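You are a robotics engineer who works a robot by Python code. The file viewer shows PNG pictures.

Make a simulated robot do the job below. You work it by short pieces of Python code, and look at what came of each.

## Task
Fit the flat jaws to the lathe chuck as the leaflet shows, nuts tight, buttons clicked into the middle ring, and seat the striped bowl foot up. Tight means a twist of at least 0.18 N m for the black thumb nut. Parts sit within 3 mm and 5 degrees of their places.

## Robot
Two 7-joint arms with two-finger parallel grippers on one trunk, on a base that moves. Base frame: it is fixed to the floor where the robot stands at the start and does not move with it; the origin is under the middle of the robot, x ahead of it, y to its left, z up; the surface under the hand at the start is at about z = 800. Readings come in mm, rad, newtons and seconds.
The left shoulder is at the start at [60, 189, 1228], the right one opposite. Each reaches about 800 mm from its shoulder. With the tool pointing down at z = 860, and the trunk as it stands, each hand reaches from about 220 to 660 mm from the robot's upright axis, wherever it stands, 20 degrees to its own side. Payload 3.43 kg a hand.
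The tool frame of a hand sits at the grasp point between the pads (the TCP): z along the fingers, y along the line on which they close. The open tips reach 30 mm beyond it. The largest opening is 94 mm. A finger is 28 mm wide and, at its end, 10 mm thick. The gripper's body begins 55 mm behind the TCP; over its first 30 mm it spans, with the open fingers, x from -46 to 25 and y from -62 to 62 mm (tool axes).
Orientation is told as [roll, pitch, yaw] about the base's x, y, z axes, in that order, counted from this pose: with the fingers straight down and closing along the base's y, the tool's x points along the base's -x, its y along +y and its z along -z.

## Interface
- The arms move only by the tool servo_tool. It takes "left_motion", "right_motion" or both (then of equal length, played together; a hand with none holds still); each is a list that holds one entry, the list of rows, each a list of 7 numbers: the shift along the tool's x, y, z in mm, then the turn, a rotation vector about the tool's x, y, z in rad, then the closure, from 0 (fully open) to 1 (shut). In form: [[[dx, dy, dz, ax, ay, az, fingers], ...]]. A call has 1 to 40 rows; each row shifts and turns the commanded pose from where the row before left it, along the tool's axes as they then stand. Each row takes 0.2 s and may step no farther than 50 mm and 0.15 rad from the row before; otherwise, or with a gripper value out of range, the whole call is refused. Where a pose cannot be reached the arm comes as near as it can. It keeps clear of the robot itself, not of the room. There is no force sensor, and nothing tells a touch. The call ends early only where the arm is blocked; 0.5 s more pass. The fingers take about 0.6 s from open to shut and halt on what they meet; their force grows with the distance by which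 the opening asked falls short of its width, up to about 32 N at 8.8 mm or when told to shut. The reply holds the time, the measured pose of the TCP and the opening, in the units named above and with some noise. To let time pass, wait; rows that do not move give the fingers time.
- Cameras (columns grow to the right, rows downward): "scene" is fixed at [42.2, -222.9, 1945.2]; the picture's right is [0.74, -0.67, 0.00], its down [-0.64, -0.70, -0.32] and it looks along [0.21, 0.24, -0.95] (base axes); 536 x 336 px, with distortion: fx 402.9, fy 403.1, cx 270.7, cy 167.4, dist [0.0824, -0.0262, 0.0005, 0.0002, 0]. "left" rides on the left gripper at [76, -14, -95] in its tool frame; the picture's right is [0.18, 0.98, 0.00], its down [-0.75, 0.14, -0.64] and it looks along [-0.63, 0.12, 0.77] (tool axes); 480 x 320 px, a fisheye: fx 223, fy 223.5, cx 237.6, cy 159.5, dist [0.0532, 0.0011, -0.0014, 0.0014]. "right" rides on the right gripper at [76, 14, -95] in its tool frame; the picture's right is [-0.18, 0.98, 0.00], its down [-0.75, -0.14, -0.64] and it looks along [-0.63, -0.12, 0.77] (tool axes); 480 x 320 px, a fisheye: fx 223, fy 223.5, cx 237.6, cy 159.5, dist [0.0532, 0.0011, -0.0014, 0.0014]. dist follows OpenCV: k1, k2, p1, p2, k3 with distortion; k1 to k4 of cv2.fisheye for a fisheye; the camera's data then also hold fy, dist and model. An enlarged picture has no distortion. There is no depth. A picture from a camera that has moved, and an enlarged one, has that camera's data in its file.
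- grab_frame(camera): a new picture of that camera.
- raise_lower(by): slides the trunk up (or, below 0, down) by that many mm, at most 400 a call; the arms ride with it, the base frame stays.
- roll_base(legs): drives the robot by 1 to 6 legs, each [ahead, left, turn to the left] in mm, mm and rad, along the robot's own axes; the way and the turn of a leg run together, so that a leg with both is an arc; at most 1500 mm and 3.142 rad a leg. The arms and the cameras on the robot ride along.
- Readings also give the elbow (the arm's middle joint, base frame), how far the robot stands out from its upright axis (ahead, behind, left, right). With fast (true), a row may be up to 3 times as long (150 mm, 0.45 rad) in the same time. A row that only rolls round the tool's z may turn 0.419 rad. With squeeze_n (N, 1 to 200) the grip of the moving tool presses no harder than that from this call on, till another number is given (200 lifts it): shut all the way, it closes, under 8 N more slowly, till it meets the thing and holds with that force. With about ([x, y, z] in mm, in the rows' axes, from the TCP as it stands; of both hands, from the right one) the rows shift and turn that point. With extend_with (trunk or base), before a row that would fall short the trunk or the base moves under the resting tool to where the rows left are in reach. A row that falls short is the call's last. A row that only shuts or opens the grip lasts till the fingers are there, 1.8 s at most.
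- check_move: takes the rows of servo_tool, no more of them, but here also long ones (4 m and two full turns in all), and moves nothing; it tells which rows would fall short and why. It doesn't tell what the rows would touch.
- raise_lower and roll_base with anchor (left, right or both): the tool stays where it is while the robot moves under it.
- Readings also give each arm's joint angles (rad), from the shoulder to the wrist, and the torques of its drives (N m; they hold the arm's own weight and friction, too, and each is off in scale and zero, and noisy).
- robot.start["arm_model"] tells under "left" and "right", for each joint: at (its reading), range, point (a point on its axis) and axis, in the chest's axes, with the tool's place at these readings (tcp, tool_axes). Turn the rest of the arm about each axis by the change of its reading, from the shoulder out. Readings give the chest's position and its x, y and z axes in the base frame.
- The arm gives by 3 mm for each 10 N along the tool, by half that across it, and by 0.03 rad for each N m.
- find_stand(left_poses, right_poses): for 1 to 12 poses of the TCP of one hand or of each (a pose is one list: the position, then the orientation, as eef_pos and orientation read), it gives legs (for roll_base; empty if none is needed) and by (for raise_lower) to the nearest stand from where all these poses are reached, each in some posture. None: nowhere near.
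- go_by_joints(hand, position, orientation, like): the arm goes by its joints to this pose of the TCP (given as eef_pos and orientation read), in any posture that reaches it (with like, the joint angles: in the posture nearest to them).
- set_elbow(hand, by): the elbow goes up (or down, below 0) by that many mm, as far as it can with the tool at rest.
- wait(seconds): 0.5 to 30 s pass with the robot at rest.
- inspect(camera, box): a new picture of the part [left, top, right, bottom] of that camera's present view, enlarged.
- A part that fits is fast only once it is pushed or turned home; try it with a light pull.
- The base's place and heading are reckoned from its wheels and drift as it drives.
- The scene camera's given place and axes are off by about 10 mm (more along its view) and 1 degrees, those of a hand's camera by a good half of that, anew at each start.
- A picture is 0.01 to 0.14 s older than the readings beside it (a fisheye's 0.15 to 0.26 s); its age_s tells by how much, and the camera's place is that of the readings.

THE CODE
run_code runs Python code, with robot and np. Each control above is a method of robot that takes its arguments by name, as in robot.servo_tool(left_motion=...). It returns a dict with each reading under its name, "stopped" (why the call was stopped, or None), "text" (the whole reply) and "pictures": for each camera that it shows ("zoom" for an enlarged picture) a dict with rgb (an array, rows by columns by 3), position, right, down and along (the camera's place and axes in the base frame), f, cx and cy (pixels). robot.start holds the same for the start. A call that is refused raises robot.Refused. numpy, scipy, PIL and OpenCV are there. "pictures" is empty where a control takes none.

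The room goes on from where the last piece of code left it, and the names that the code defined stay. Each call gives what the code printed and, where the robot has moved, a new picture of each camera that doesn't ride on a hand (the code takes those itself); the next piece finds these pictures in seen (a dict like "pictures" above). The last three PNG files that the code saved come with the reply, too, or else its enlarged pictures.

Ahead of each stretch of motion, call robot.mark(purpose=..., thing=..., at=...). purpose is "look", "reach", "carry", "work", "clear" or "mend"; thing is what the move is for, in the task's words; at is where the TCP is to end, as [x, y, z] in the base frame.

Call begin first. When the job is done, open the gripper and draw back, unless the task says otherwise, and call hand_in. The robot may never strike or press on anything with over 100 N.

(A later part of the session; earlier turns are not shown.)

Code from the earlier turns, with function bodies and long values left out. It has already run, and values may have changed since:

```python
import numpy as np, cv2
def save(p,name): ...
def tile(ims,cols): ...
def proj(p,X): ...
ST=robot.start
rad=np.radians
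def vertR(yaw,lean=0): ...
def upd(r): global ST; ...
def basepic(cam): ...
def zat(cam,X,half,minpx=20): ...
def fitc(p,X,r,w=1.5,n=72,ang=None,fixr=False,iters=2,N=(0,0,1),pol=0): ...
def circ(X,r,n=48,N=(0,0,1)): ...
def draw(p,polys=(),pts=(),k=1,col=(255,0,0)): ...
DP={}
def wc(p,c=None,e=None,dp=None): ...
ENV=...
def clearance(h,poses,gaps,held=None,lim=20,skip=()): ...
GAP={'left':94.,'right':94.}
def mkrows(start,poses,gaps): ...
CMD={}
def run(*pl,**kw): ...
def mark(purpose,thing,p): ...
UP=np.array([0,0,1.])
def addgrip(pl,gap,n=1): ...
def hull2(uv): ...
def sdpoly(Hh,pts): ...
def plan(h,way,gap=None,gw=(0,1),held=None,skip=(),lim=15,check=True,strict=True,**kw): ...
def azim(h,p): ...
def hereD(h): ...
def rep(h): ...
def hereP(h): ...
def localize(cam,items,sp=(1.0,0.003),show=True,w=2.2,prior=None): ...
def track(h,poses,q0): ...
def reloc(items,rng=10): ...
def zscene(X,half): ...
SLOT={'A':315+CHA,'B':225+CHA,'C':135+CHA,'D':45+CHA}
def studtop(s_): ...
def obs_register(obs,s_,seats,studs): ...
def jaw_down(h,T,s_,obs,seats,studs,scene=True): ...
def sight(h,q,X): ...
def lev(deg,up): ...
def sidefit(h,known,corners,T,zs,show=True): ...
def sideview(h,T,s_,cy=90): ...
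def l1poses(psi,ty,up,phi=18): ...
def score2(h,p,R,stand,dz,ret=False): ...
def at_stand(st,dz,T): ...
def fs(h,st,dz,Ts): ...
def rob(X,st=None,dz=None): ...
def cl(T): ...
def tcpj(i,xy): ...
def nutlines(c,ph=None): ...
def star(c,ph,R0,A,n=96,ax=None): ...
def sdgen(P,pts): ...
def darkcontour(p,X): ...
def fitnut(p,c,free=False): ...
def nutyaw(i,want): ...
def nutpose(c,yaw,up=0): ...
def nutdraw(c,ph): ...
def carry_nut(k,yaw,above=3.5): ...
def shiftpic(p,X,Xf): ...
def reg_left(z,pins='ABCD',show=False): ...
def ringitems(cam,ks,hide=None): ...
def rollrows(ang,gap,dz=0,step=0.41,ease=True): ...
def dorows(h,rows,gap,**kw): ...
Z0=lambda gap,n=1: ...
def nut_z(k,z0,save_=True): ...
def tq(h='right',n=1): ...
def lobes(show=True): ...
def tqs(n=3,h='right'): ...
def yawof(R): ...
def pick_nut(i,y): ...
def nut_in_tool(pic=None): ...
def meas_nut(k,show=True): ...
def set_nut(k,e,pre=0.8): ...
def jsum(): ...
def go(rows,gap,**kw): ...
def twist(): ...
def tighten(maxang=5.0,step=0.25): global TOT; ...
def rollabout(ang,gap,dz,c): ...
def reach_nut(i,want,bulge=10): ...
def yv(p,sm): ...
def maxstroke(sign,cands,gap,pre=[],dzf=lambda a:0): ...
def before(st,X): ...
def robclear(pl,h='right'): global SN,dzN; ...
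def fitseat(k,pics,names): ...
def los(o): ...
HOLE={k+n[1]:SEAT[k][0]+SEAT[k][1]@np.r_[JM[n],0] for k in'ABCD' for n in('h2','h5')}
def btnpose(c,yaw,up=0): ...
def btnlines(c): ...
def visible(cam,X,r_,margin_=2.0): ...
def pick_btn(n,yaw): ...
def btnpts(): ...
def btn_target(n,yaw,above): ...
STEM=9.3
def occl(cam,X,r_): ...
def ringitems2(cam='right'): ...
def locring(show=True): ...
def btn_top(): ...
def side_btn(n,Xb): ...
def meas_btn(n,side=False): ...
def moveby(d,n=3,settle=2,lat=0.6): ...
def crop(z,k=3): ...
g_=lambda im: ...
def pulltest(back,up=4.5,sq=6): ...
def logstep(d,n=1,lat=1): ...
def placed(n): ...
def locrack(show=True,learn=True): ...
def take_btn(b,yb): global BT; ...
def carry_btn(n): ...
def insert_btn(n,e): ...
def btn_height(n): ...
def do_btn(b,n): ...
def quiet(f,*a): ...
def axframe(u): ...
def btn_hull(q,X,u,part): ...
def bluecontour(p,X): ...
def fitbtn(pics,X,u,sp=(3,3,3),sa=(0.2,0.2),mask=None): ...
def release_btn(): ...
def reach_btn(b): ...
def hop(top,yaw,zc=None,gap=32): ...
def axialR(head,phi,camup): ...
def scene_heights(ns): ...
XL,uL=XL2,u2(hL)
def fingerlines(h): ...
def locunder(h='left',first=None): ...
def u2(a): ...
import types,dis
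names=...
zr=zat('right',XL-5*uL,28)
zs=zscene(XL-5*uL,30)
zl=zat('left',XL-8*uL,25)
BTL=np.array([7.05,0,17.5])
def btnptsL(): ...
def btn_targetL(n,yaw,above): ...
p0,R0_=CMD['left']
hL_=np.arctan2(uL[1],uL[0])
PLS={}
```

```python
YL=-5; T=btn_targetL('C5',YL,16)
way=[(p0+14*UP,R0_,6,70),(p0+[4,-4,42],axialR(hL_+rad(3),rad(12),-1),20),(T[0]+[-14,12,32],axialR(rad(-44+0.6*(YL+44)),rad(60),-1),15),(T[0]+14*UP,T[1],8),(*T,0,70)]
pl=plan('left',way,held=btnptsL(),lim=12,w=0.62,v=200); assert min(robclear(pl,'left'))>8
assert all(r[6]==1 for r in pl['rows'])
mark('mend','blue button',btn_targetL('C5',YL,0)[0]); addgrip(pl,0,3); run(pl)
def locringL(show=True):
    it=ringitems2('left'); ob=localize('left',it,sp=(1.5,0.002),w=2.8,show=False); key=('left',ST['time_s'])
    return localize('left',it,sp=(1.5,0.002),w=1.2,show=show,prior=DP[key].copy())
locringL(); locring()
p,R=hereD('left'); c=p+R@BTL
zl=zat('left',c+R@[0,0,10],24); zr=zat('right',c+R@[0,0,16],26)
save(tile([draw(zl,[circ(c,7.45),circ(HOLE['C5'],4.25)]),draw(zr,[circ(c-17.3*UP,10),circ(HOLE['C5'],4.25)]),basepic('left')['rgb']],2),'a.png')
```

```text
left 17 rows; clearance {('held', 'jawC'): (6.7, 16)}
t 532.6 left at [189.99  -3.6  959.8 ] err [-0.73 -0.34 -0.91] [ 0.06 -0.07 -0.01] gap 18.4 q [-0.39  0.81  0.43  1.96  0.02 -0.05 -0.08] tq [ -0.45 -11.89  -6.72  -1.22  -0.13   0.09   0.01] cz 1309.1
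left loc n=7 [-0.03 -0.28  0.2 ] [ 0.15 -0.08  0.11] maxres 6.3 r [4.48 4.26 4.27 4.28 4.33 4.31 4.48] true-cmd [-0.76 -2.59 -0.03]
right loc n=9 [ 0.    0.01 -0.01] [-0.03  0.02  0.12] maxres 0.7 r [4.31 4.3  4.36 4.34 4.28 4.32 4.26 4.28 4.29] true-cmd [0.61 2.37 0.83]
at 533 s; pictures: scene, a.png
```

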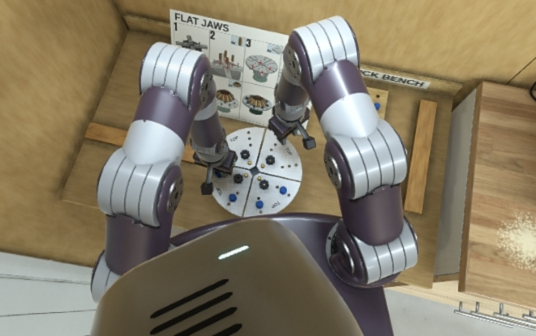

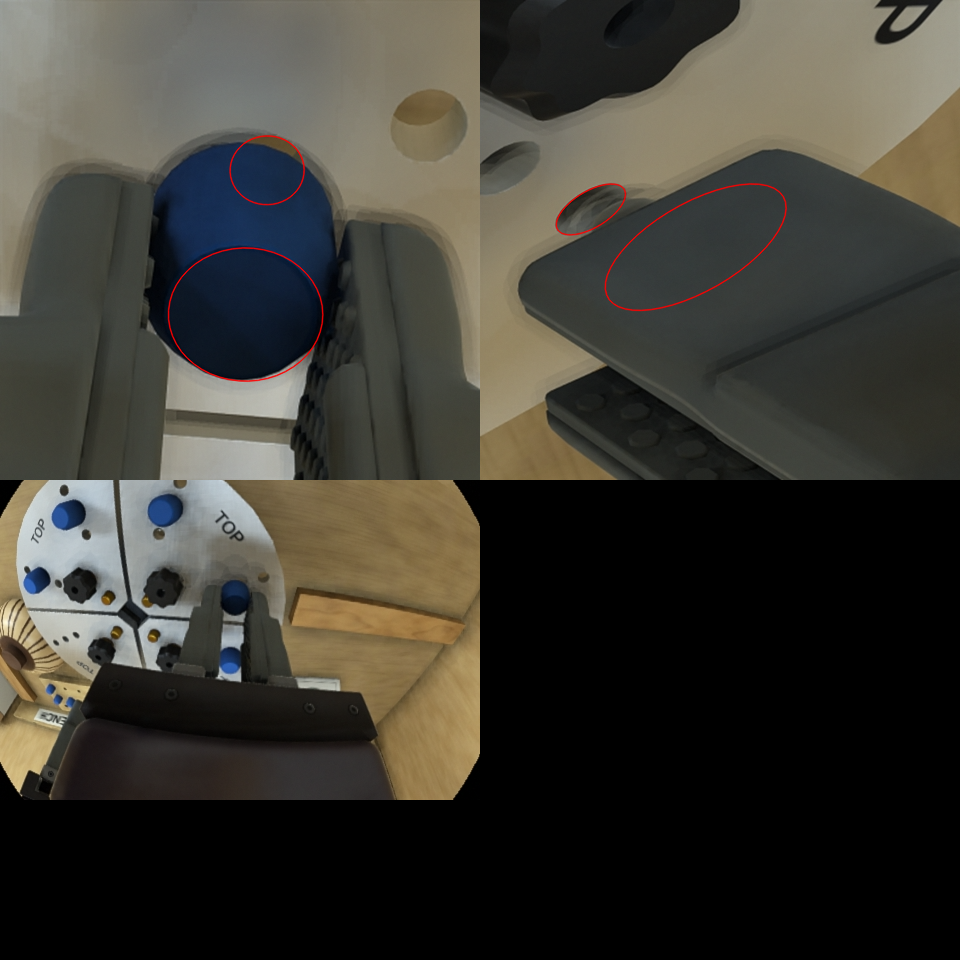

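```python
_occl=occl
def occl(cam,X,r_):
    if _occl(cam,X,r_): return True
    if cam=='left' and GAP['left']==0:
        q=wc(basepic(cam)); uv=proj(q,circ(X,r_+1.5,10)); p,R=hereD('left'); return sdpoly(hull2(proj(q,btnptsL()@R.T+p)),uv).min()<0
    return False
def btn_topL():
    p,R=hereD('left'); c=p+R@BTL; z=zat('left',c+R@[0,0,8],20); Xf,rr,rms,inl=fitc(z,c,7.45,1.5,iters=3); return Xf,R.T@(Xf-p),rr,z
def meas_btnL(n):
    ob=locringL(); p,R=hereD('left'); Xf,t,rr,z=btn_topL(); Xb=Xf+17.3*R[:,2]; e=Xb+STEM*R[:,2]*[1,1,0]-HOLE[n]
    print('own: stem offset',e[:2],'head above jaw %.2f'%e[2],'top in tool',t,'r %.2f'%rr,'tilt',np.degrees(R[:2,2]))
    save(tile([draw(z,[circ(Xf,7.45),circ(Xb,10),circ(HOLE[n],4.25)])],1),'a.png'); return e,ob,z
e,ob,z=meas_btnL('C5')
for o in ob: print(o[1],o[2]-proj(wc(o[0]),o[1])[0],o[3])
p,R=hereD('left')
Xb_,ub_,ims=fitbtn([z],p+R@(BTL+[0,0,17.3]),R[:,2],sp=(1.5,1.5,0.7),sa=(0.05,0.05),mask='left')
print(R.T@(Xb_-p),np.degrees((R.T@ub_)[:2]), Xb_+STEM*ub_-HOLE['C5'])
seenp=[];[seenp.append(o[0]) for o in ob if not any(o[0] is s for s in seenp)]
save(tile(ims+[draw(z,[circ(btn_topL()[0],7.45),circ(HOLE['C5'],4.25)])]+[draw(s,[circ(o[1],4.25) for o in ob if o[0] is s]) for s in seenp],3),'a.png')
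```

```text
left loc n=5 [ 0.01  0.03 -0.04] [-0.09 -0.    0.08] maxres 0.3 r [4.26 4.27 4.27 4.34 4.3 ] true-cmd [-0.44 -2.46 -0.38]
own: stem offset [-0.55 -2.99] head above jaw 15.62 top in tool [ 7.13 -0.52 17.5 ] r 7.46 tilt [ 0.02 -0.01]
[ 261.75 -198.07  909.91] [0.07 0.09] 4.2621940661497435
[ 254.69 -180.5   909.91] [ 0.05 -0.01] 4.272599892343083
[ 247.62 -162.94  909.91] [-0.06  0.04] 4.272923248579797
[ 147.96 -120.17  909.91] [ 0.03 -0.24] 4.33576270158345
[176.55  14.88 909.91] [-0.14  0.16] 4.303359600375666
button at [183.57  -5.8  925.39] axis heading -17.1 pitch -88.3 inl 1.00
[ 6.69 -0.64 34.95] [-1.61 -0.34] [ 0.13 -3.23  6.18]
at 533 s; pictures: a.png
```

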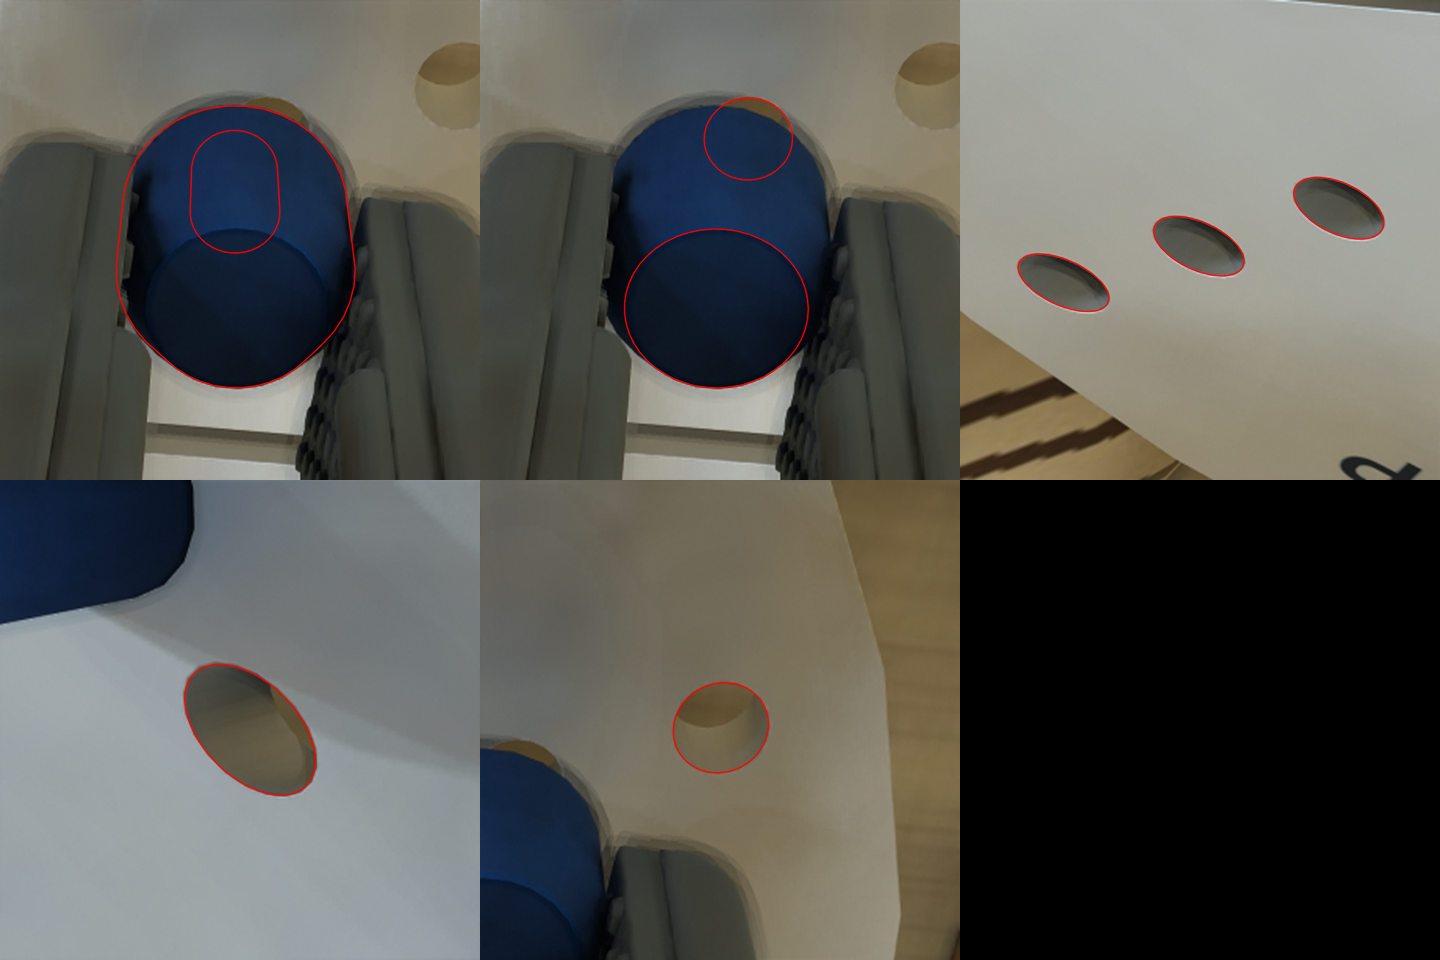

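```python
BTL=np.array([7.13,-0.52,17.5])
def movebyL(d,n=3,settle=2,lat=0.6):
    p,R=CMD['left']; d=np.array(d,float); poses=[(p+np.r_[d[:2]*min(1,(i+1)/max(1,lat*n)),d[2]*(i+1)/n],R) for i in range(n)]
    pl=dict(h='left',rows=mkrows((p,R),poses,GAP['left']),end=poses[-1],gap=GAP['left']); addgrip(pl,GAP['left'],settle); t0=np.array(ST['left_joint torques']); run(pl); dt=np.array(ST['left_joint torques'])-t0; print('torque change',dt); return dt
def meas2L(n):
    e,ob,z=meas_btnL(n); p,R=hereD('left')
    Xb_,ub_,ims=fitbtn([z],p+R@(BTL+[0,0,17.3]),R[:,2],sp=(1.5,1.5,0.7),sa=(0.05,0.05),mask='left')
    e2=Xb_+STEM*ub_*[1,1,0]-HOLE[n]; print('hull',e2,np.degrees((R.T@ub_)[:2]))
    save(tile(ims+[draw(z,[circ(btn_topL()[0],7.45),circ(HOLE[n],4.25)])],2),'a.png'); return (e+e2)/2
movebyL([0.15,2.7,-3.8],n=2); e=meas2L('C5'); print(e)
```

```text
t 534.1 left at [190.23  -1.56 956.83] err [-0.64 -1.   -0.08] [-0.03 -0.05 -0.07] gap 18.4 q [-0.38  0.81  0.43  1.95  0.02 -0.06 -0.08] tq [ -0.47 -12.    -6.53  -0.84  -0.01   0.11  -0.03] cz 1309.1
torque change [-0.02 -0.11  0.19  0.38  0.12  0.02 -0.04]
left loc n=6 [-0.03 -0.14  0.14] [0.11 0.01 0.15] maxres 4.2 r [4.45 4.26 4.27 4.28 4.33 4.3 ] true-cmd [-0.51 -3.58  0.37]
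own: stem offset [-0.39 -1.33] head above jaw 12.56 top in tool [ 7.11 -0.5  17.5 ] r 7.46 tilt [0.11 0.07]
button at [183.62  -4.16 922.34] axis heading -14.8 pitch -88.7 inl 1.00
hull [ 0.13 -1.57 12.43] [-1.2  -0.31]
[-0.13 -1.45 12.49]
at 534 s; pictures: scene, a.png
```

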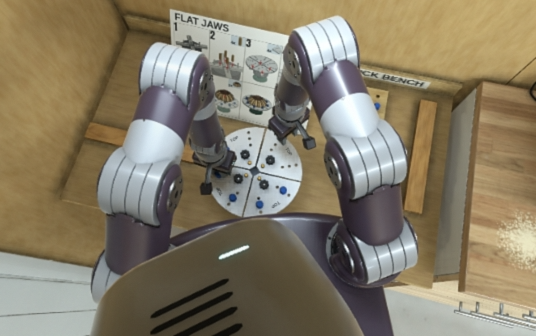

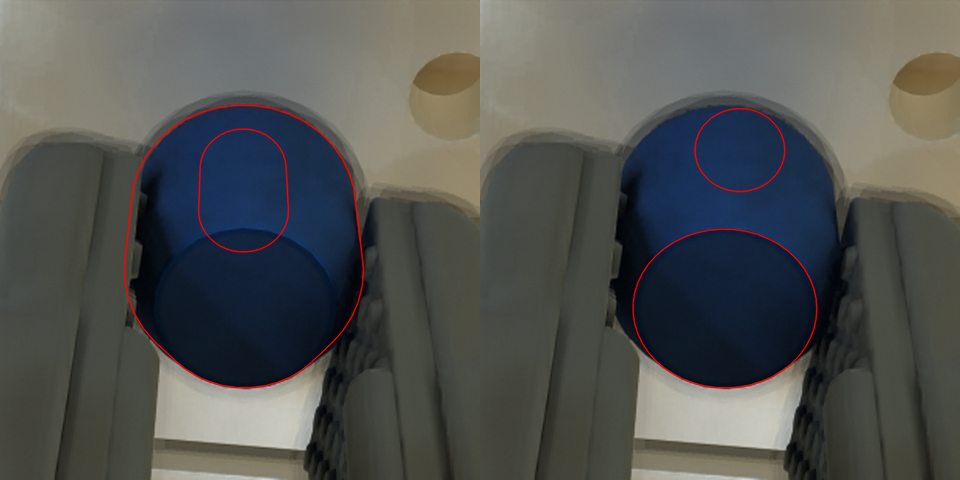

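```python
movebyL([0.1,1.25,-1.0],n=2); e=meas2L('C5'); print(e)
```

```text
t 535.0 left at [190.87   0.69 956.13] err [-0.11  0.01  0.22] [ 0.03 -0.05 -0.14] gap 18.4 q [-0.38  0.82  0.43  1.95  0.02 -0.06 -0.09] tq [ -0.64 -12.14  -6.67  -1.06  -0.06   0.15  -0.02] cz 1309.1
torque change [-0.17 -0.14 -0.14 -0.22 -0.05  0.04  0.01]
left loc n=6 [-0.06 -0.2   0.22] [-0.03 -0.01  0.2 ] maxres 4.0 r [4.11 4.26 4.27 4.28 4.34 4.29] true-cmd [-0.61 -2.02  0.16]
own: stem offset [-0.46  1.42] head above jaw 11.35 top in tool [ 7.13 -0.51 17.5 ] r 7.46 tilt [ 0.04 -0.  ]
button at [183.56  -1.4  921.14] axis heading -21.5 pitch -88.6 inl 1.00
hull [ 0.07  1.16 11.23] [-1.25 -0.39]
[-0.19  1.29 11.29]
at 535 s; pictures: scene, a.png
```

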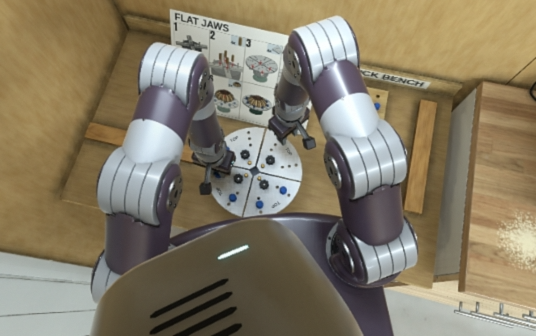

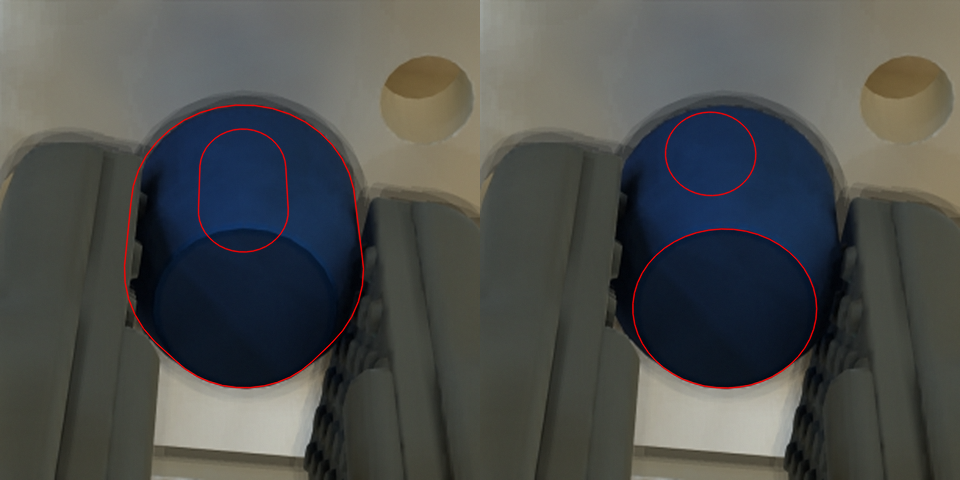

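```python
movebyL([0.1,-0.7,-0.6],n=1); e=meas2L('C5'); print(e)
```

```text
t 535.7 left at [191.29   0.77 956.69] err [0.22 0.79 1.38] [ 0.04 -0.06 -0.14] gap 18.4 q [-0.37  0.82  0.43  1.95  0.02 -0.06 -0.09] tq [ -0.48 -11.93  -6.6   -1.05  -0.05   0.05  -0.03] cz 1309.1
torque change [ 0.16  0.21  0.07  0.01  0.01 -0.1  -0.01]
left loc n=7 [-0.06 -0.02  0.07] [-0.06  0.    0.18] maxres 5.4 r [4.37 3.85 4.25 4.27 4.27 4.34 4.31] true-cmd [ 0.11 -1.28  1.05]
own: stem offset [0.36 1.47] head above jaw 11.65 top in tool [ 7.12 -0.5  17.5 ] r 7.46 tilt [ 0.02 -0.01]
button at [184.43  -1.31 921.42] axis heading -14.9 pitch -88.6 inl 1.00
hull [ 0.95  1.28 11.51] [-1.36 -0.23]
[ 0.66  1.37 11.58]
at 536 s; pictures: scene, a.png
```

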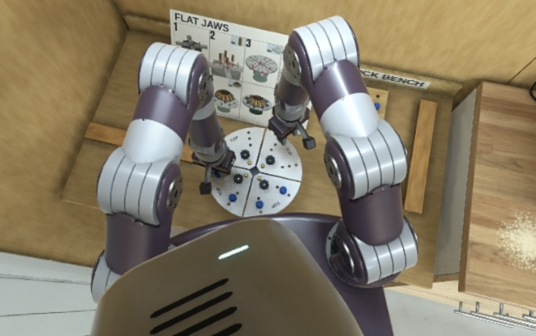

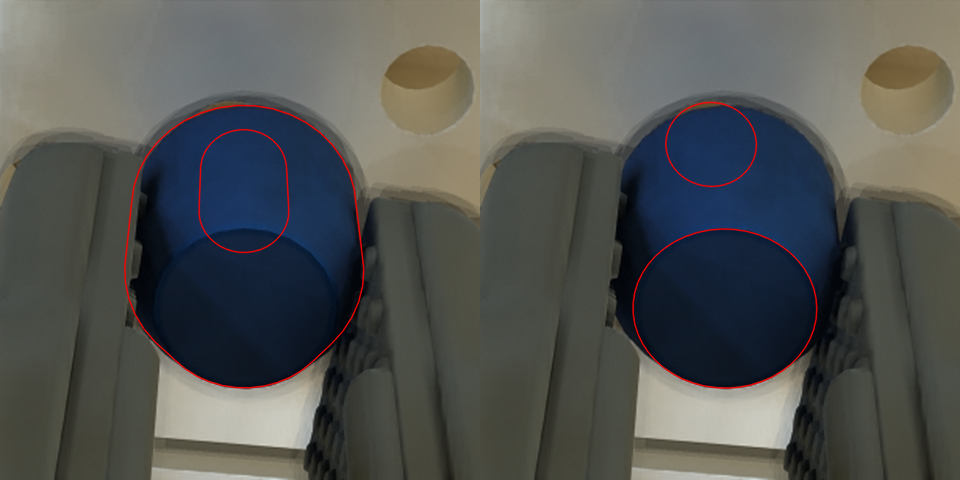

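```python
movebyL([-0.35,-0.45,-0.3],n=1); e=meas2L('C5'); print(e)
```

```text
t 536.4 left at [190.74  -0.73 955.63] err [ 0.01 -0.26  0.62] [ 0.05 -0.03 -0.12] gap 18.4 q [-0.38  0.82  0.43  1.95  0.02 -0.06 -0.09] tq [ -0.34 -11.98  -6.67  -1.27  -0.17   0.14   0.05] cz 1309.1
torque change [ 0.14 -0.05 -0.07 -0.22 -0.12  0.09  0.08]
left loc n=5 [ 0.07  0.05 -0.13] [ 0.03 -0.05  0.17] maxres 0.7 r [4.25 4.27 4.28 4.33 4.32] true-cmd [-0.27 -2.25  0.47]
own: stem offset [-0.32  0.07] head above jaw 10.75 top in tool [ 7.12 -0.51 17.5 ] r 7.45 tilt [0.1  0.05]
button at [183.68  -2.77 920.54] axis heading -19.7 pitch -88.7 inl 1.00
hull [ 0.18 -0.2  10.63] [-1.18 -0.39]
[-0.07 -0.06 10.69]
at 536 s; pictures: scene, a.png
```

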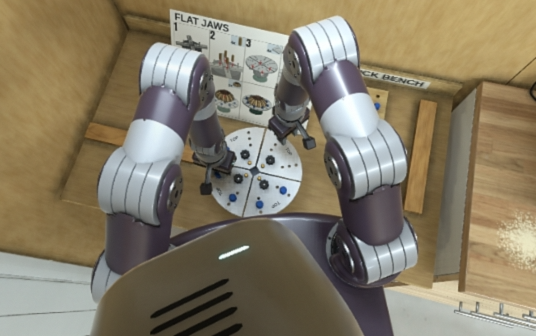

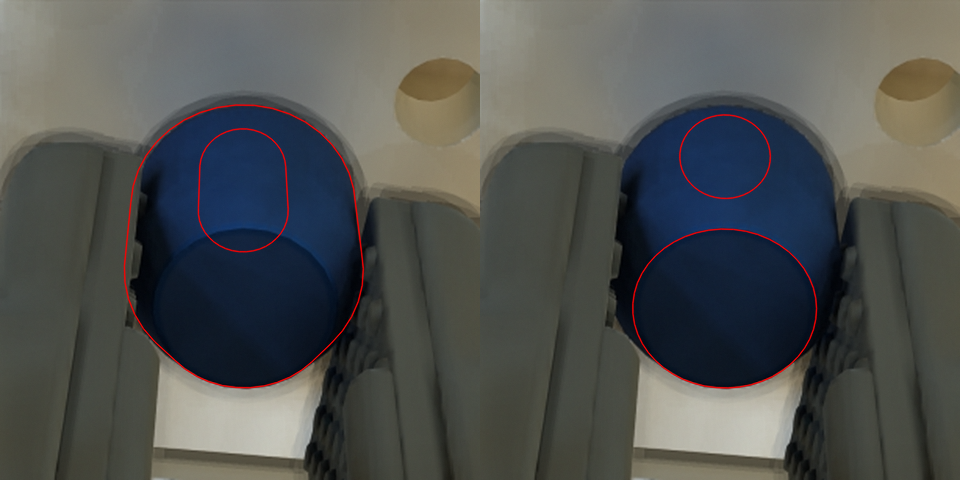

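```python
mark('work','blue button',CMD['left'][0]-e[2]*UP)
lag0=(hereP('left')[0]-CMD['left'][0])[2]
dt=movebyL([0,0,5.0-e[2]],n=3,lat=0.33,settle=0)
lag=(hereP('left')[0]-CMD['left'][0])[2]-lag0; print('lag',lag)
assert lag<3 and dt[1]<2.2,('stem not in',lag,dt)
dt=movebyL([0,0,-5.0-3.5],n=3,settle=2); e=meas2L('C5'); print(e, hereD('left')[0]-CMD['left'][0])
```

```text
t 537.5 left at [190.02  -1.83 950.12] err [-0.7  -1.37  0.8 ] [ 0.06 -0.03 -0.05] gap 18.4 q [-0.38  0.84  0.44  1.94  0.02 -0.07 -0.09] tq [ -0.18 -11.64  -6.38  -1.37   0.03  -0.01  -0.1 ] cz 1309.1
torque change [ 0.16  0.34  0.29 -0.1   0.2  -0.15 -0.15]
lag 0.18825834238464267
t 538.5 left at [190.62  -2.39 945.71] err [-0.1  -1.92  4.9 ] [ 0.04  0.21 -0.2 ] gap 18.4 q [-0.38  0.85  0.44  1.92  0.01 -0.06 -0.08] tq [-0.26 -8.94 -5.78 -2.16 -0.36 -0.59  0.25] cz 1308.9
torque change [-0.08  2.7   0.6  -0.79 -0.39 -0.58  0.35]
left loc n=3 [-0.19  0.03  0.1 ] [ 0.13 -0.02  0.2 ] maxres 0.2 r [4.25 4.26 4.32] true-cmd [-0.32 -2.48  4.93]
own: stem offset [-0.12 -0.09] head above jaw 1.05 top in tool [ 6.72 -0.48 17.5 ] r 7.41 tilt [-0.12  0.13]
button at [183.41  -2.97 910.94] axis heading -106.5 pitch -89.3 inl 1.00
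hull [-0.32 -0.43  1.03] [ 0.01 -0.79]
[-0.22 -0.26  1.04] [-0.32 -2.48  4.93]
at 539 s; pictures: scene, a.png
```

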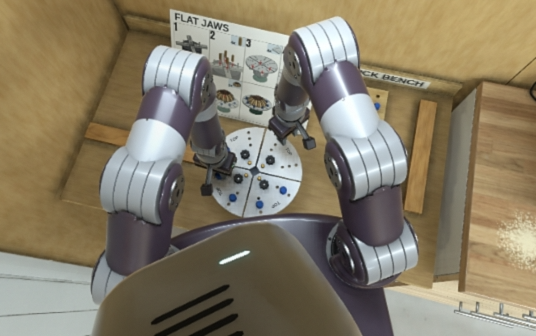

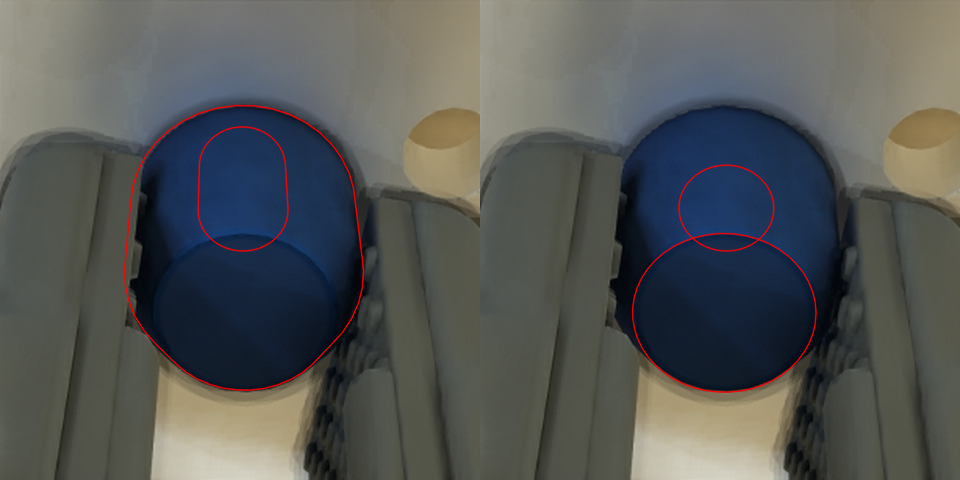

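```python
def btn_heightL(n,loc=True):
    if loc: locringL(show=False)
    best=None; z=zat('left',HOLE[n]+14*UP,22); o=wc(z)['position']
    for h0 in(0,2.5,5):
        Xf,rr,rms,inl=fitc(z,HOLE[n]+(17.3+h0)*UP,7.45,1.6,iters=3); d=Xf-o; t=((HOLE[n]-o)[:2]@d[:2])/(d[:2]@d[:2]); X=o+t*d
        if best is None or inl-abs(rr*t-7.45)>best[0]: best=(inl-abs(rr*t-7.45),X,rr*t,inl)
    _,X,rr,inl=best; h1=X[2]-17.3-HOLE[n][2]; h2=(o+(X-o)*7.45/rr)[2]-17.3-HOLE[n][2]
    print(n,'head above jaw %.2f / by size %.2f'%(h1,h2),'inl %.2f'%inl, X-HOLE[n]); return draw(z,[circ(X,7.45),circ(HOLE[n],10)])
ims=[btn_heightL('C5'),btn_heightL('C2',False),btn_heightL('B5',False)]
locring(); zr=zat('right',HOLE['C5']+4*UP,22); ims.append(draw(zr,[circ(HOLE['C5'],10)]))
for it in ringitems2('left'): print(it[1],it[2:] )
save(tile(ims,2),'a.png')
```

```text
C5 head above jaw 0.57 / by size -0.16 inl 0.86 [ 0.03 -0.4  17.87]
C2 head above jaw 1.04 / by size 3.48 inl 0.85 [ 0.23  0.1  18.34]
B5 head above jaw 0.76 / by size -1.39 inl 0.92 [ 0.04  0.01 18.06]
right loc n=9 [-0.04  0.07  0.07] [-0.07 -0.03  0.15] maxres 7.3 r [4.31 4.3  4.37 4.34 4.28 4.33 4.34 4.27 4.28] true-cmd [0.03 2.16 1.05]
[ 306.99 -129.27  909.91] (4.25,)
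[ 289.58 -121.84  909.91] (4.25,)
[ 254.69 -180.5   909.91] (4.25,)
[ 247.62 -162.94  909.91] (4.25,)
[ 147.96 -120.17  909.91] (4.25,)
at 539 s; pictures: a.png
```

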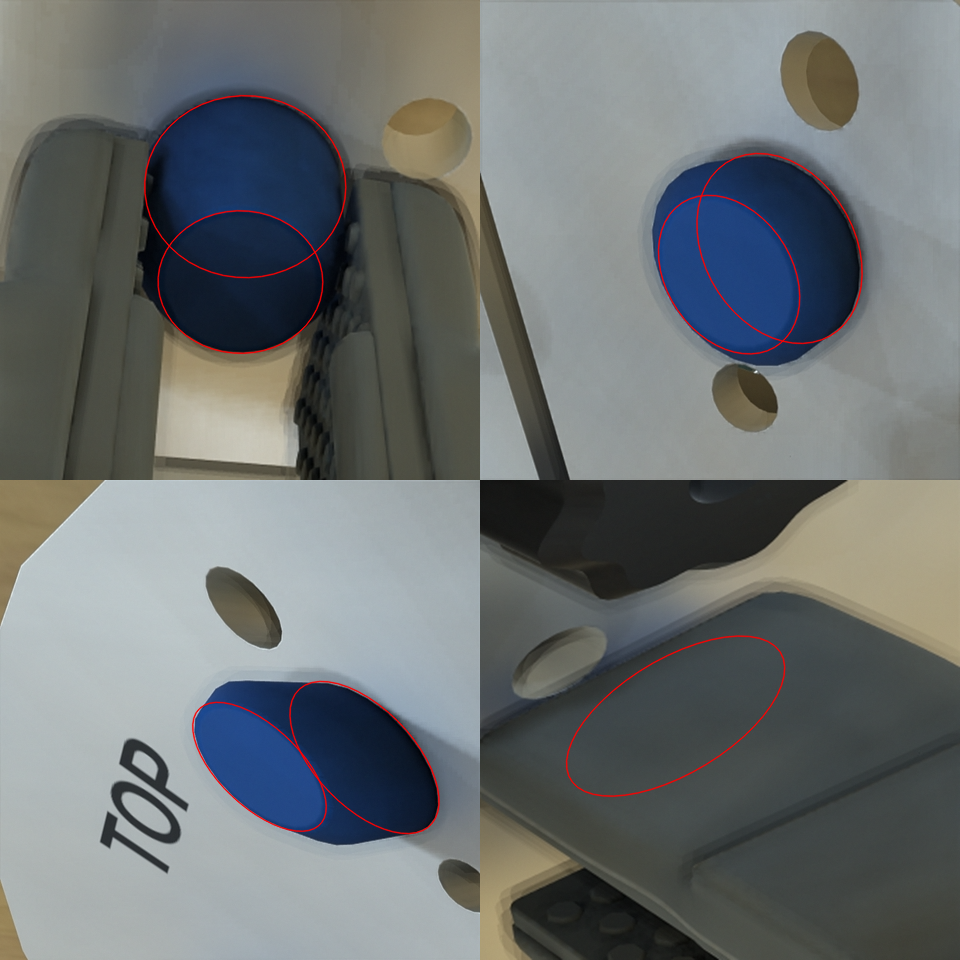

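```python
def pulltestL(back,up=4.0,sq=1.2):
    p,R=CMD['left']; poses=[(p+z_*UP,R) for z_ in(back/2,back,back,back,back+up/3,back+2*up/3,back+up)]
    run(dict(h='left',rows=mkrows((p,R),poses[:2],0),end=poses[1],gap=0))
    pl=dict(h='left',rows=mkrows(poses[1],poses[2:],0),end=poses[-1],gap=0); addgrip(pl,0,2); run(pl,squeeze_n=sq)
zp=hereD('left')[0][2]
pulltestL(4.0,up=4.0,sq=1.2)
ims=[btn_heightL('C5'),btn_heightL('C2',False),btn_heightL('B5',False)]
print('hand rose',hereD('left')[0][2]-zp, hereD('left')[0]-CMD['left'][0]); save(tile(ims,2),'a.png')
```

```text
t 539.1 left at [190.14  -1.45 944.91] err [-0.58 -0.99  0.09] [ 0.06  0.14 -0.13] gap 18.1 q [-0.38  0.85  0.44  1.92  0.03 -0.07 -0.1 ] tq [ -0.44 -11.78  -6.42  -0.76  -0.43  -0.02   0.2 ] cz 1307.7
t 540.6 left at [191.15  -0.62 949.03] err [ 0.43 -0.16  0.21] [ 0.06  0.18 -0.07] gap 19.5 q [-0.38  0.84  0.44  1.93  0.02 -0.06 -0.08] tq [ -0.57 -11.82  -6.98  -1.33  -0.13   0.08   0.02] cz 1307.9
C5 head above jaw 2.79 / by size 1.78 inl 0.86 [-0.05  0.61 20.09]
C2 head above jaw 0.59 / by size 4.40 inl 0.83 [ 0.14  0.06 17.89]
B5 head above jaw 0.89 / by size -2.43 inl 0.90 [-0.08 -0.01 18.19]
hand rose 4.000071789427125 [ 0.22 -1.72  0.27]
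at 541 s; pictures: scene, a.png
```

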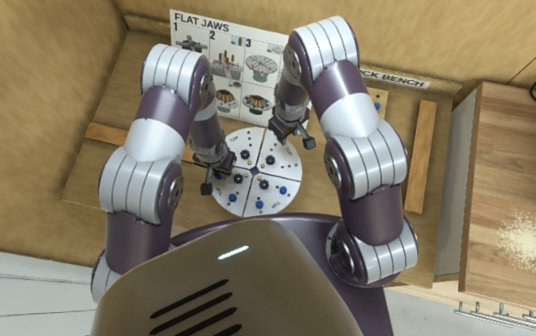

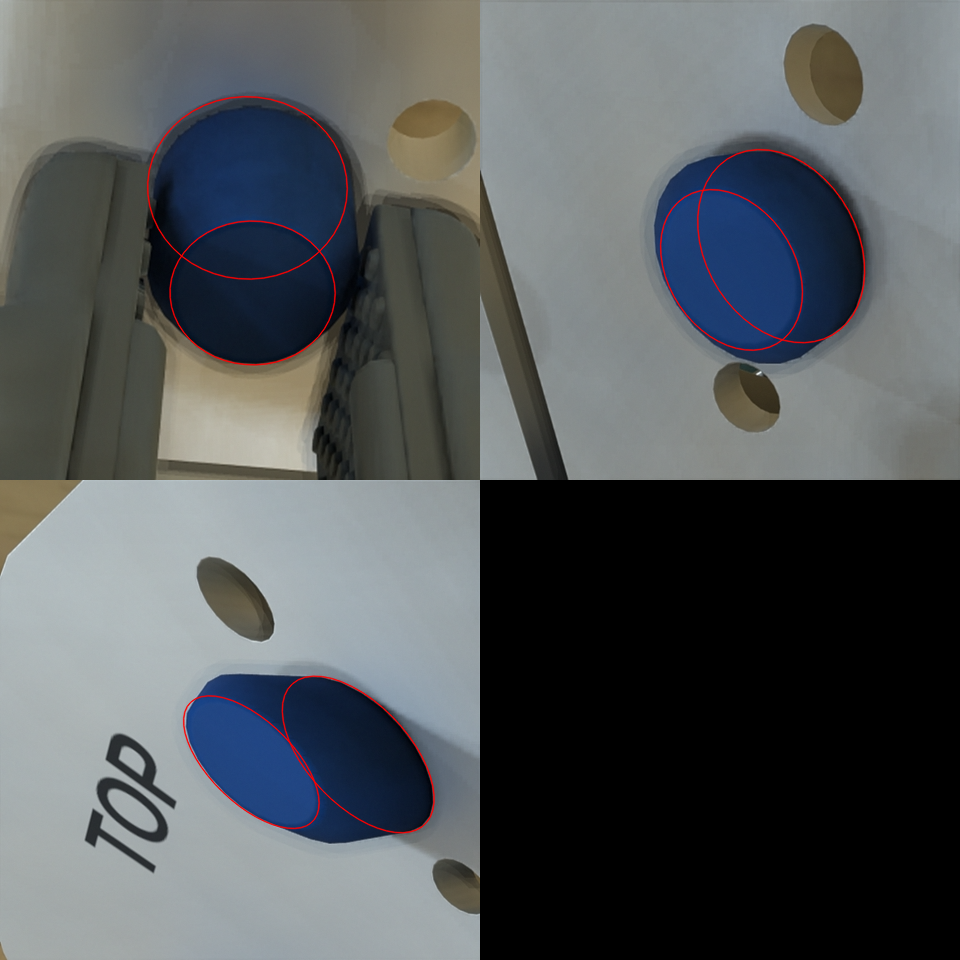

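```python
p,R=hereD('left'); Xf=HOLE['C5']+[0,0.6,19.6]; print(R.T@(Xf-p))
BTL=np.array([6.9,-0.5,R.T[2]@(Xf-p)]); print(BTL)
p,R=CMD['left']; mark('work','blue button',p-3*UP)
poses=[(p,R),(p,R),(p+[0,-0.2,2.3],R),(p+[0,-0.3,4.6],R)]
pl=dict(h='left',rows=mkrows((p,R),poses,0),end=poses[-1],gap=0); addgrip(pl,0,1); run(pl,squeeze_n=200)
e=meas2L('C5'); print(e); im=btn_heightL('C5',False)
```

```text
[ 7.2  -0.46 19.59]
[ 6.9  -0.5  19.59]
t 541.7 left at [190.29  -0.5  953.16] err [-0.44  0.26 -0.26] [0.09 0.22 0.01] gap 18.1 q [-0.38  0.83  0.44  1.94  0.02 -0.06 -0.08] tq [ -0.55 -11.63  -6.54  -0.63  -0.04   0.23  -0.03] cz 1307.9
left loc n=5 [-0.06  0.04  0.02] [-0.11 -0.07  0.06] maxres 0.3 r [4.26 4.26 4.27 4.34 4.28] true-cmd [-0.24 -1.94 -1.97]
own: stem offset [-0.43 -0.01] head above jaw 4.68 top in tool [ 7.01 -0.52 19.59] r 7.40 tilt [-0.23 -0.05]
button at [183.05  -2.82 914.55] axis heading -136.4 pitch -89.2 inl 1.00
hull [-0.74 -0.26  4.64] [ 0.29 -0.51]
[-0.59 -0.13  4.66]
C5 head above jaw 4.08 / by size 3.70 inl 0.90 [-0.    0.03 21.38]
at 542 s; pictures: scene, a.png
```

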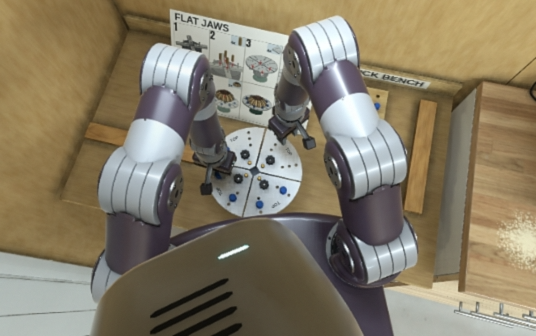

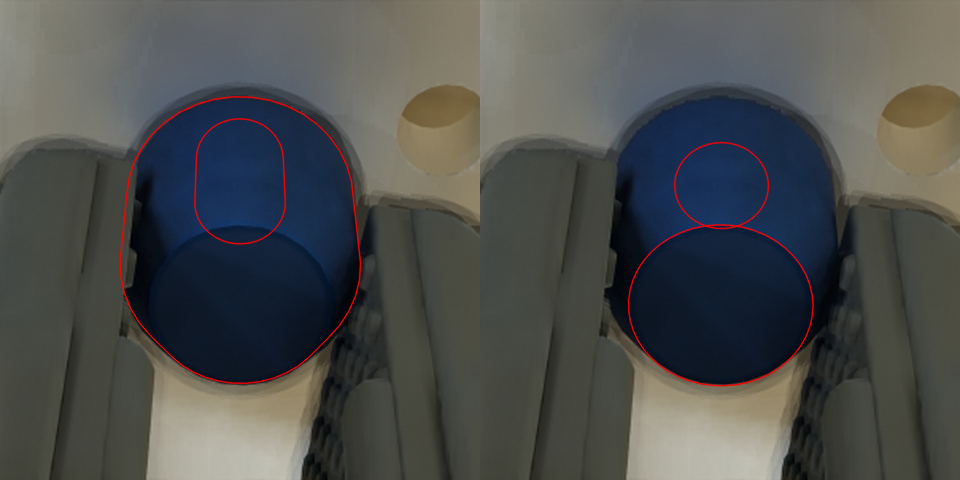

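```python
dt=movebyL([0,0,942.4-CMD['left'][0][2]],n=5,settle=2); e=meas2L('C5'); print(e, hereD('left')[0],hereD('left')[0]-CMD['left'][0])
ims=[btn_heightL('C5',False),btn_heightL('C2',False),btn_heightL('B5',False)]; save(tile(ims,2),'a.png')
```

```text
t 543.2 left at [191.06  -0.92 947.33] err [ 0.33 -0.16  4.93] [ 0.12  0.19 -0.13] gap 18.1 q [-0.38  0.85  0.44  1.92  0.02 -0.06 -0.09] tq [-0.58 -7.17 -3.8  -0.34 -0.42  0.15  0.28] cz 1308.1
torque change [-0.03  4.46  2.74  0.29 -0.38 -0.08  0.31]
left loc n=4 [ 0.23 -0.33 -0.28] [ 0.09 -0.04  0.13] maxres 4.2 r [4.44 4.27 4.28 4.34] true-cmd [ 0.25 -2.36  5.01]
own: stem offset [ 0.17 -0.19] head above jaw 0.62 top in tool [ 7.   -0.47 19.59] r 7.43 tilt [-0.1   0.17]
button at [183.69  -3.06 910.5 ] axis heading -121.5 pitch -89.4 inl 1.00
hull [-0.06 -0.49  0.59] [ 0.13 -0.67]
[ 0.06 -0.34  0.61] [190.97  -3.12 947.41] [ 0.25 -2.36  5.01]
C5 head above jaw 0.97 / by size 0.41 inl 0.88 [ 0.02 -0.26 18.27]
C2 head above jaw 1.04 / by size 4.49 inl 0.74 [ 0.1   0.04 18.34]
B5 head above jaw 0.84 / by size -2.14 inl 0.90 [-0.02 -0.   18.14]
at 543 s; pictures: scene, a.png
```

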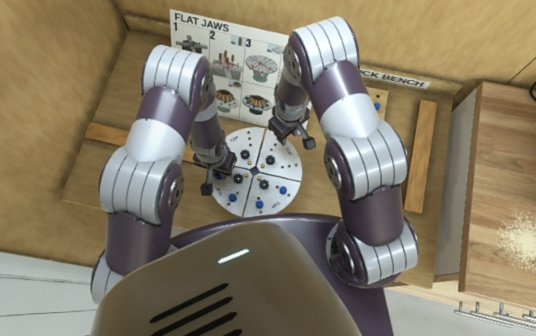

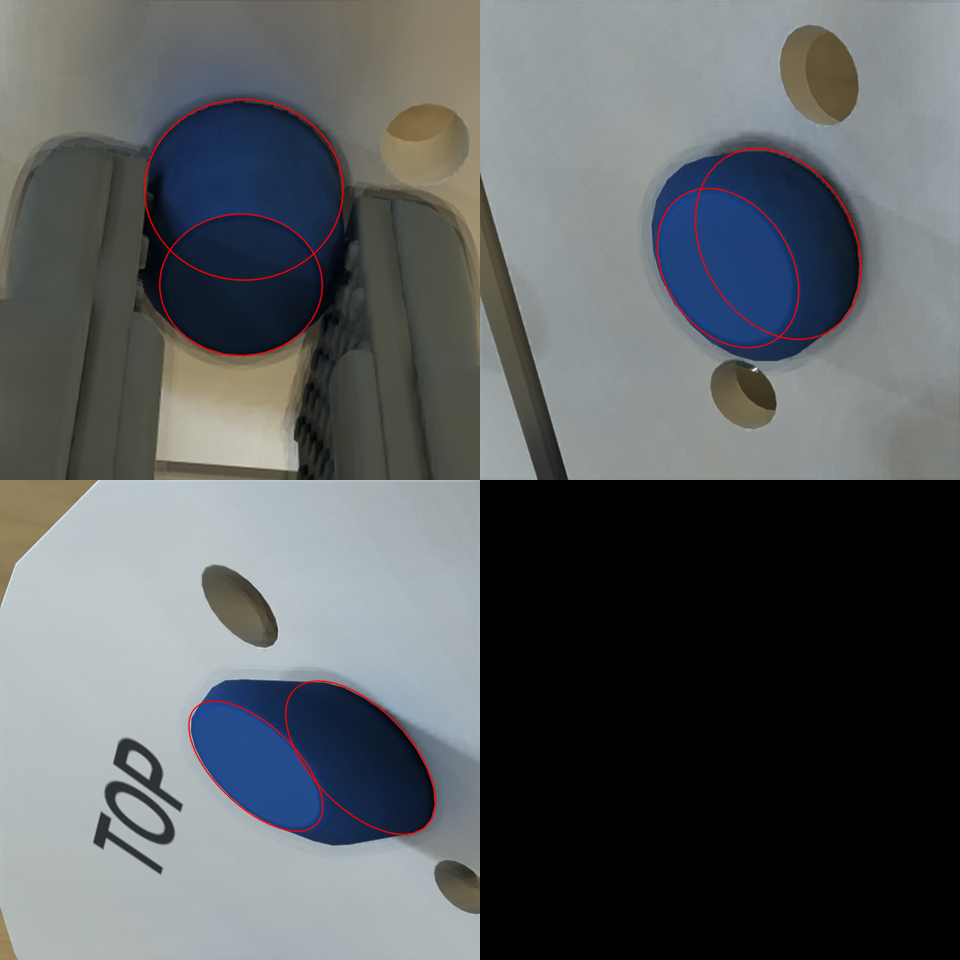

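```python
def pulltest2(h,back,up=3.6,sq=1.0,hold=4):
    p,R=CMD[h]; poses=[(p+z_*UP,R) for z_ in [back/2,back]+[back]*hold+[back+up/3,back+2*up/3,back+up]]
    run(dict(h=h,rows=mkrows((p,R),poses[:2],0),end=poses[1],gap=0))
    pl=dict(h=h,rows=mkrows(poses[1],poses[2:],0),end=poses[-1],gap=0); addgrip(pl,0,1); run(pl,squeeze_n=sq)
zp=hereD('left')[0][2]
pulltest2('left',3.8,up=4.2,sq=1.0,hold=3)
ims=[btn_heightL('C5'),btn_heightL('C2',False),btn_heightL('B5',False)]
print('hand rose',hereD('left')[0][2]-zp, hereD('left')[0]-CMD['left'][0]); save(tile(ims,2),'a.png')
```

```text
t 543.7 left at [191.06  -0.93 946.93] err [ 0.34 -0.17  0.73] [ 0.05  0.26 -0.08] gap 18.1 q [-0.38  0.85  0.44  1.92 -0.01 -0.06 -0.06] tq [  1.   -11.23  -5.41  -0.6    0.07  -0.01  -0.09] cz 1307.8
t 545.6 left at [190.76  -0.62 949.69] err [ 0.04  0.15 -0.71] [-0.08  0.16  0.05] gap 19.6 q [-0.38  0.83  0.45  1.93 -0.   -0.06 -0.07] tq [  0.13 -11.66  -6.58  -1.35  -0.11  -0.03  -0.03] cz 1308.5
C5 head above jaw 2.48 / by size 2.18 inl 0.82 [-0.07  0.8  19.78]
C2 head above jaw 0.72 / by size 3.84 inl 0.83 [ 0.2   0.09 18.02]
B5 head above jaw 0.89 / by size -2.13 inl 0.93 [-0.06 -0.01 18.19]
hand rose 2.913128097699314 [-0.22 -1.22 -0.08]
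at 546 s; pictures: scene, a.png
```

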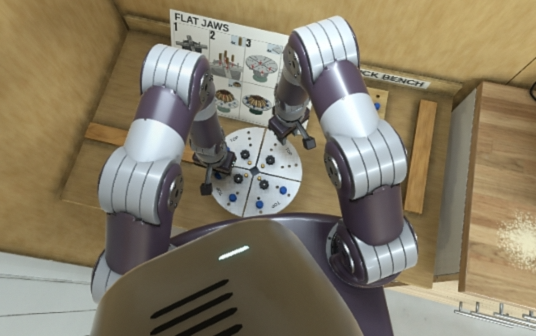

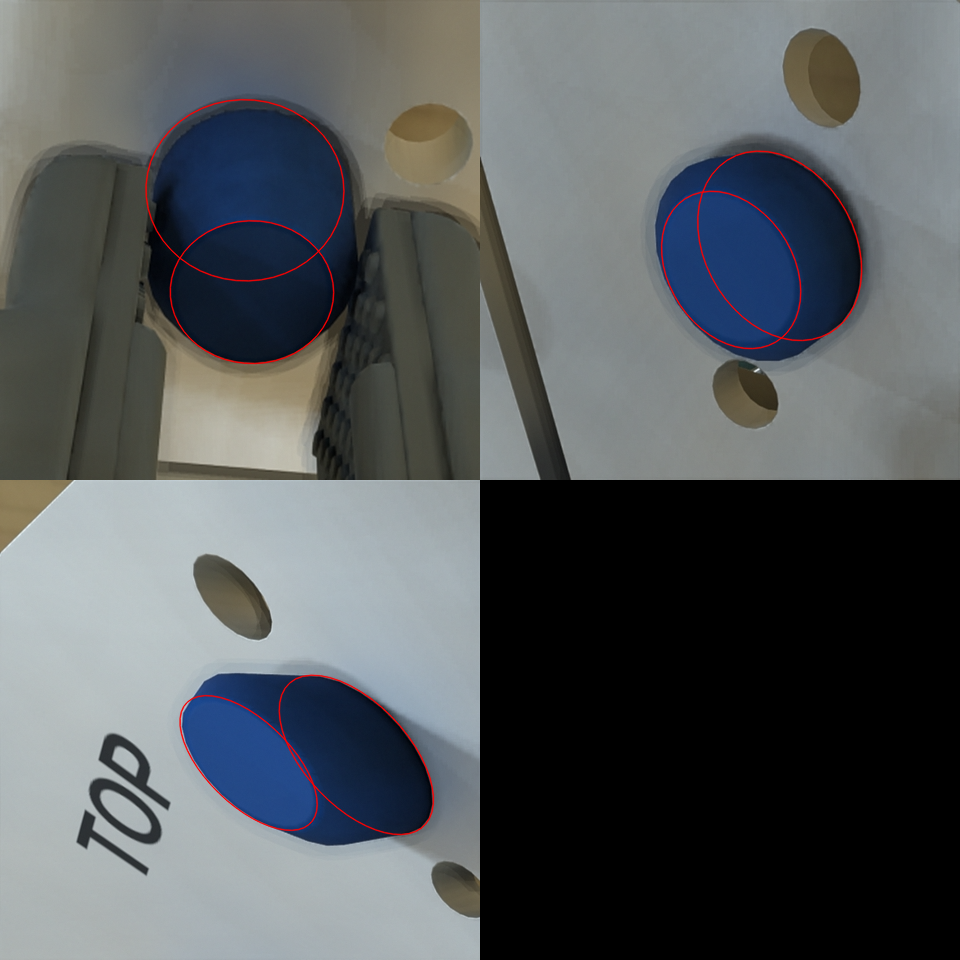

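```python
p,R=hereD('left'); print('depth now',R.T@(HOLE['C5']+[0,0.8,17.3+2.1]-p))
p,R=CMD['left']; mark('mend','blue button',p+6*UP)
poses=[(p+[0,-0.3,-1.7],R),(p+[0,-0.6,-3.4],R)]
pl=dict(h='left',rows=mkrows((p,R),poses,0),end=poses[-1],gap=0); run(pl,squeeze_n=1.0)
im1=btn_heightL('C5'); p,R=hereD('left'); print(p, p-CMD['left'][0])
save(im1,'a.png')
```

```text
depth now [ 6.71 -0.42 21.03]
t 546.2 left at [191.28  -2.13 947.29] err [ 0.56 -0.76  0.29] [0.01 0.24 0.05] gap 19.6 q [-0.38  0.84  0.45  1.92  0.   -0.06 -0.07] tq [ -0.87 -11.77  -6.29  -1.04  -0.15  -0.11   0.04] cz 1308.5
C5 head above jaw 1.64 / by size 1.44 inl 0.89 [ 0.08 -0.9  18.94]
[190.38  -3.73 949.07] [-0.34 -2.37  2.07]
at 546 s; pictures: scene, a.png
```

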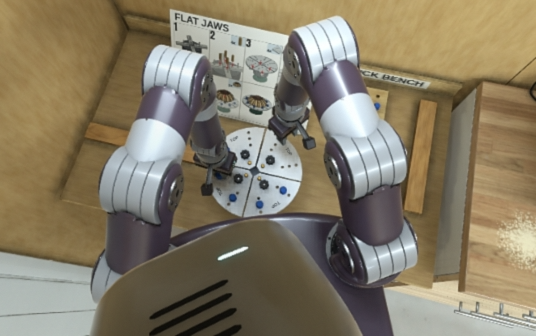

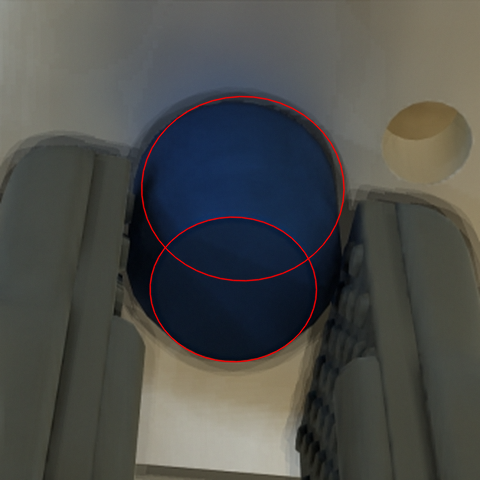

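```python
r=upd(robot.wait(seconds=0.5)); rep('left')
ims=[btn_heightL('C5'),btn_heightL('C2',False),btn_heightL('B5',False)]; p,R=hereD('left'); print(p, p-CMD['left'][0]); save(tile(ims,2),'a.png')
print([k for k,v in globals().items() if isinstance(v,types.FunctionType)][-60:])
```

```text
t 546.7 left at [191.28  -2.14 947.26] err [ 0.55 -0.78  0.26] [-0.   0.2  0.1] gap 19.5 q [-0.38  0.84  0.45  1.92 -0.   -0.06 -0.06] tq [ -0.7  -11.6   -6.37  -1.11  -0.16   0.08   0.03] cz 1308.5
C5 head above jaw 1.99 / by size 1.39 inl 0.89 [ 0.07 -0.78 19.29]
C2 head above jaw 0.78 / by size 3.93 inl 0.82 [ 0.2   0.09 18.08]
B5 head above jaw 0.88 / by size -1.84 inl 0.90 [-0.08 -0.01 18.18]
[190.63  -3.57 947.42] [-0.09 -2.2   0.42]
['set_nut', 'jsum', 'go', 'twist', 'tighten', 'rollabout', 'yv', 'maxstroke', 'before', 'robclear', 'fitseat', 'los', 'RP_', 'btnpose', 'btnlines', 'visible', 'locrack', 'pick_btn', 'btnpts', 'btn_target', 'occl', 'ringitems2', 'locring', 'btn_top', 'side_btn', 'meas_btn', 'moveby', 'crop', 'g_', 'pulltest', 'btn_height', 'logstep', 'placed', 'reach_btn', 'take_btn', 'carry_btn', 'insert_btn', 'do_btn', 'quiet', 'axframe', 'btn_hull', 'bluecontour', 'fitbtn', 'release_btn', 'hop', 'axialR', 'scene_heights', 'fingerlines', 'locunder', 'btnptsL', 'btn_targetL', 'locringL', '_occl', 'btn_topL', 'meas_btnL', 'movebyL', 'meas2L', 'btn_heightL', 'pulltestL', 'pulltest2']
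at 547 s; pictures: scene, a.png
```

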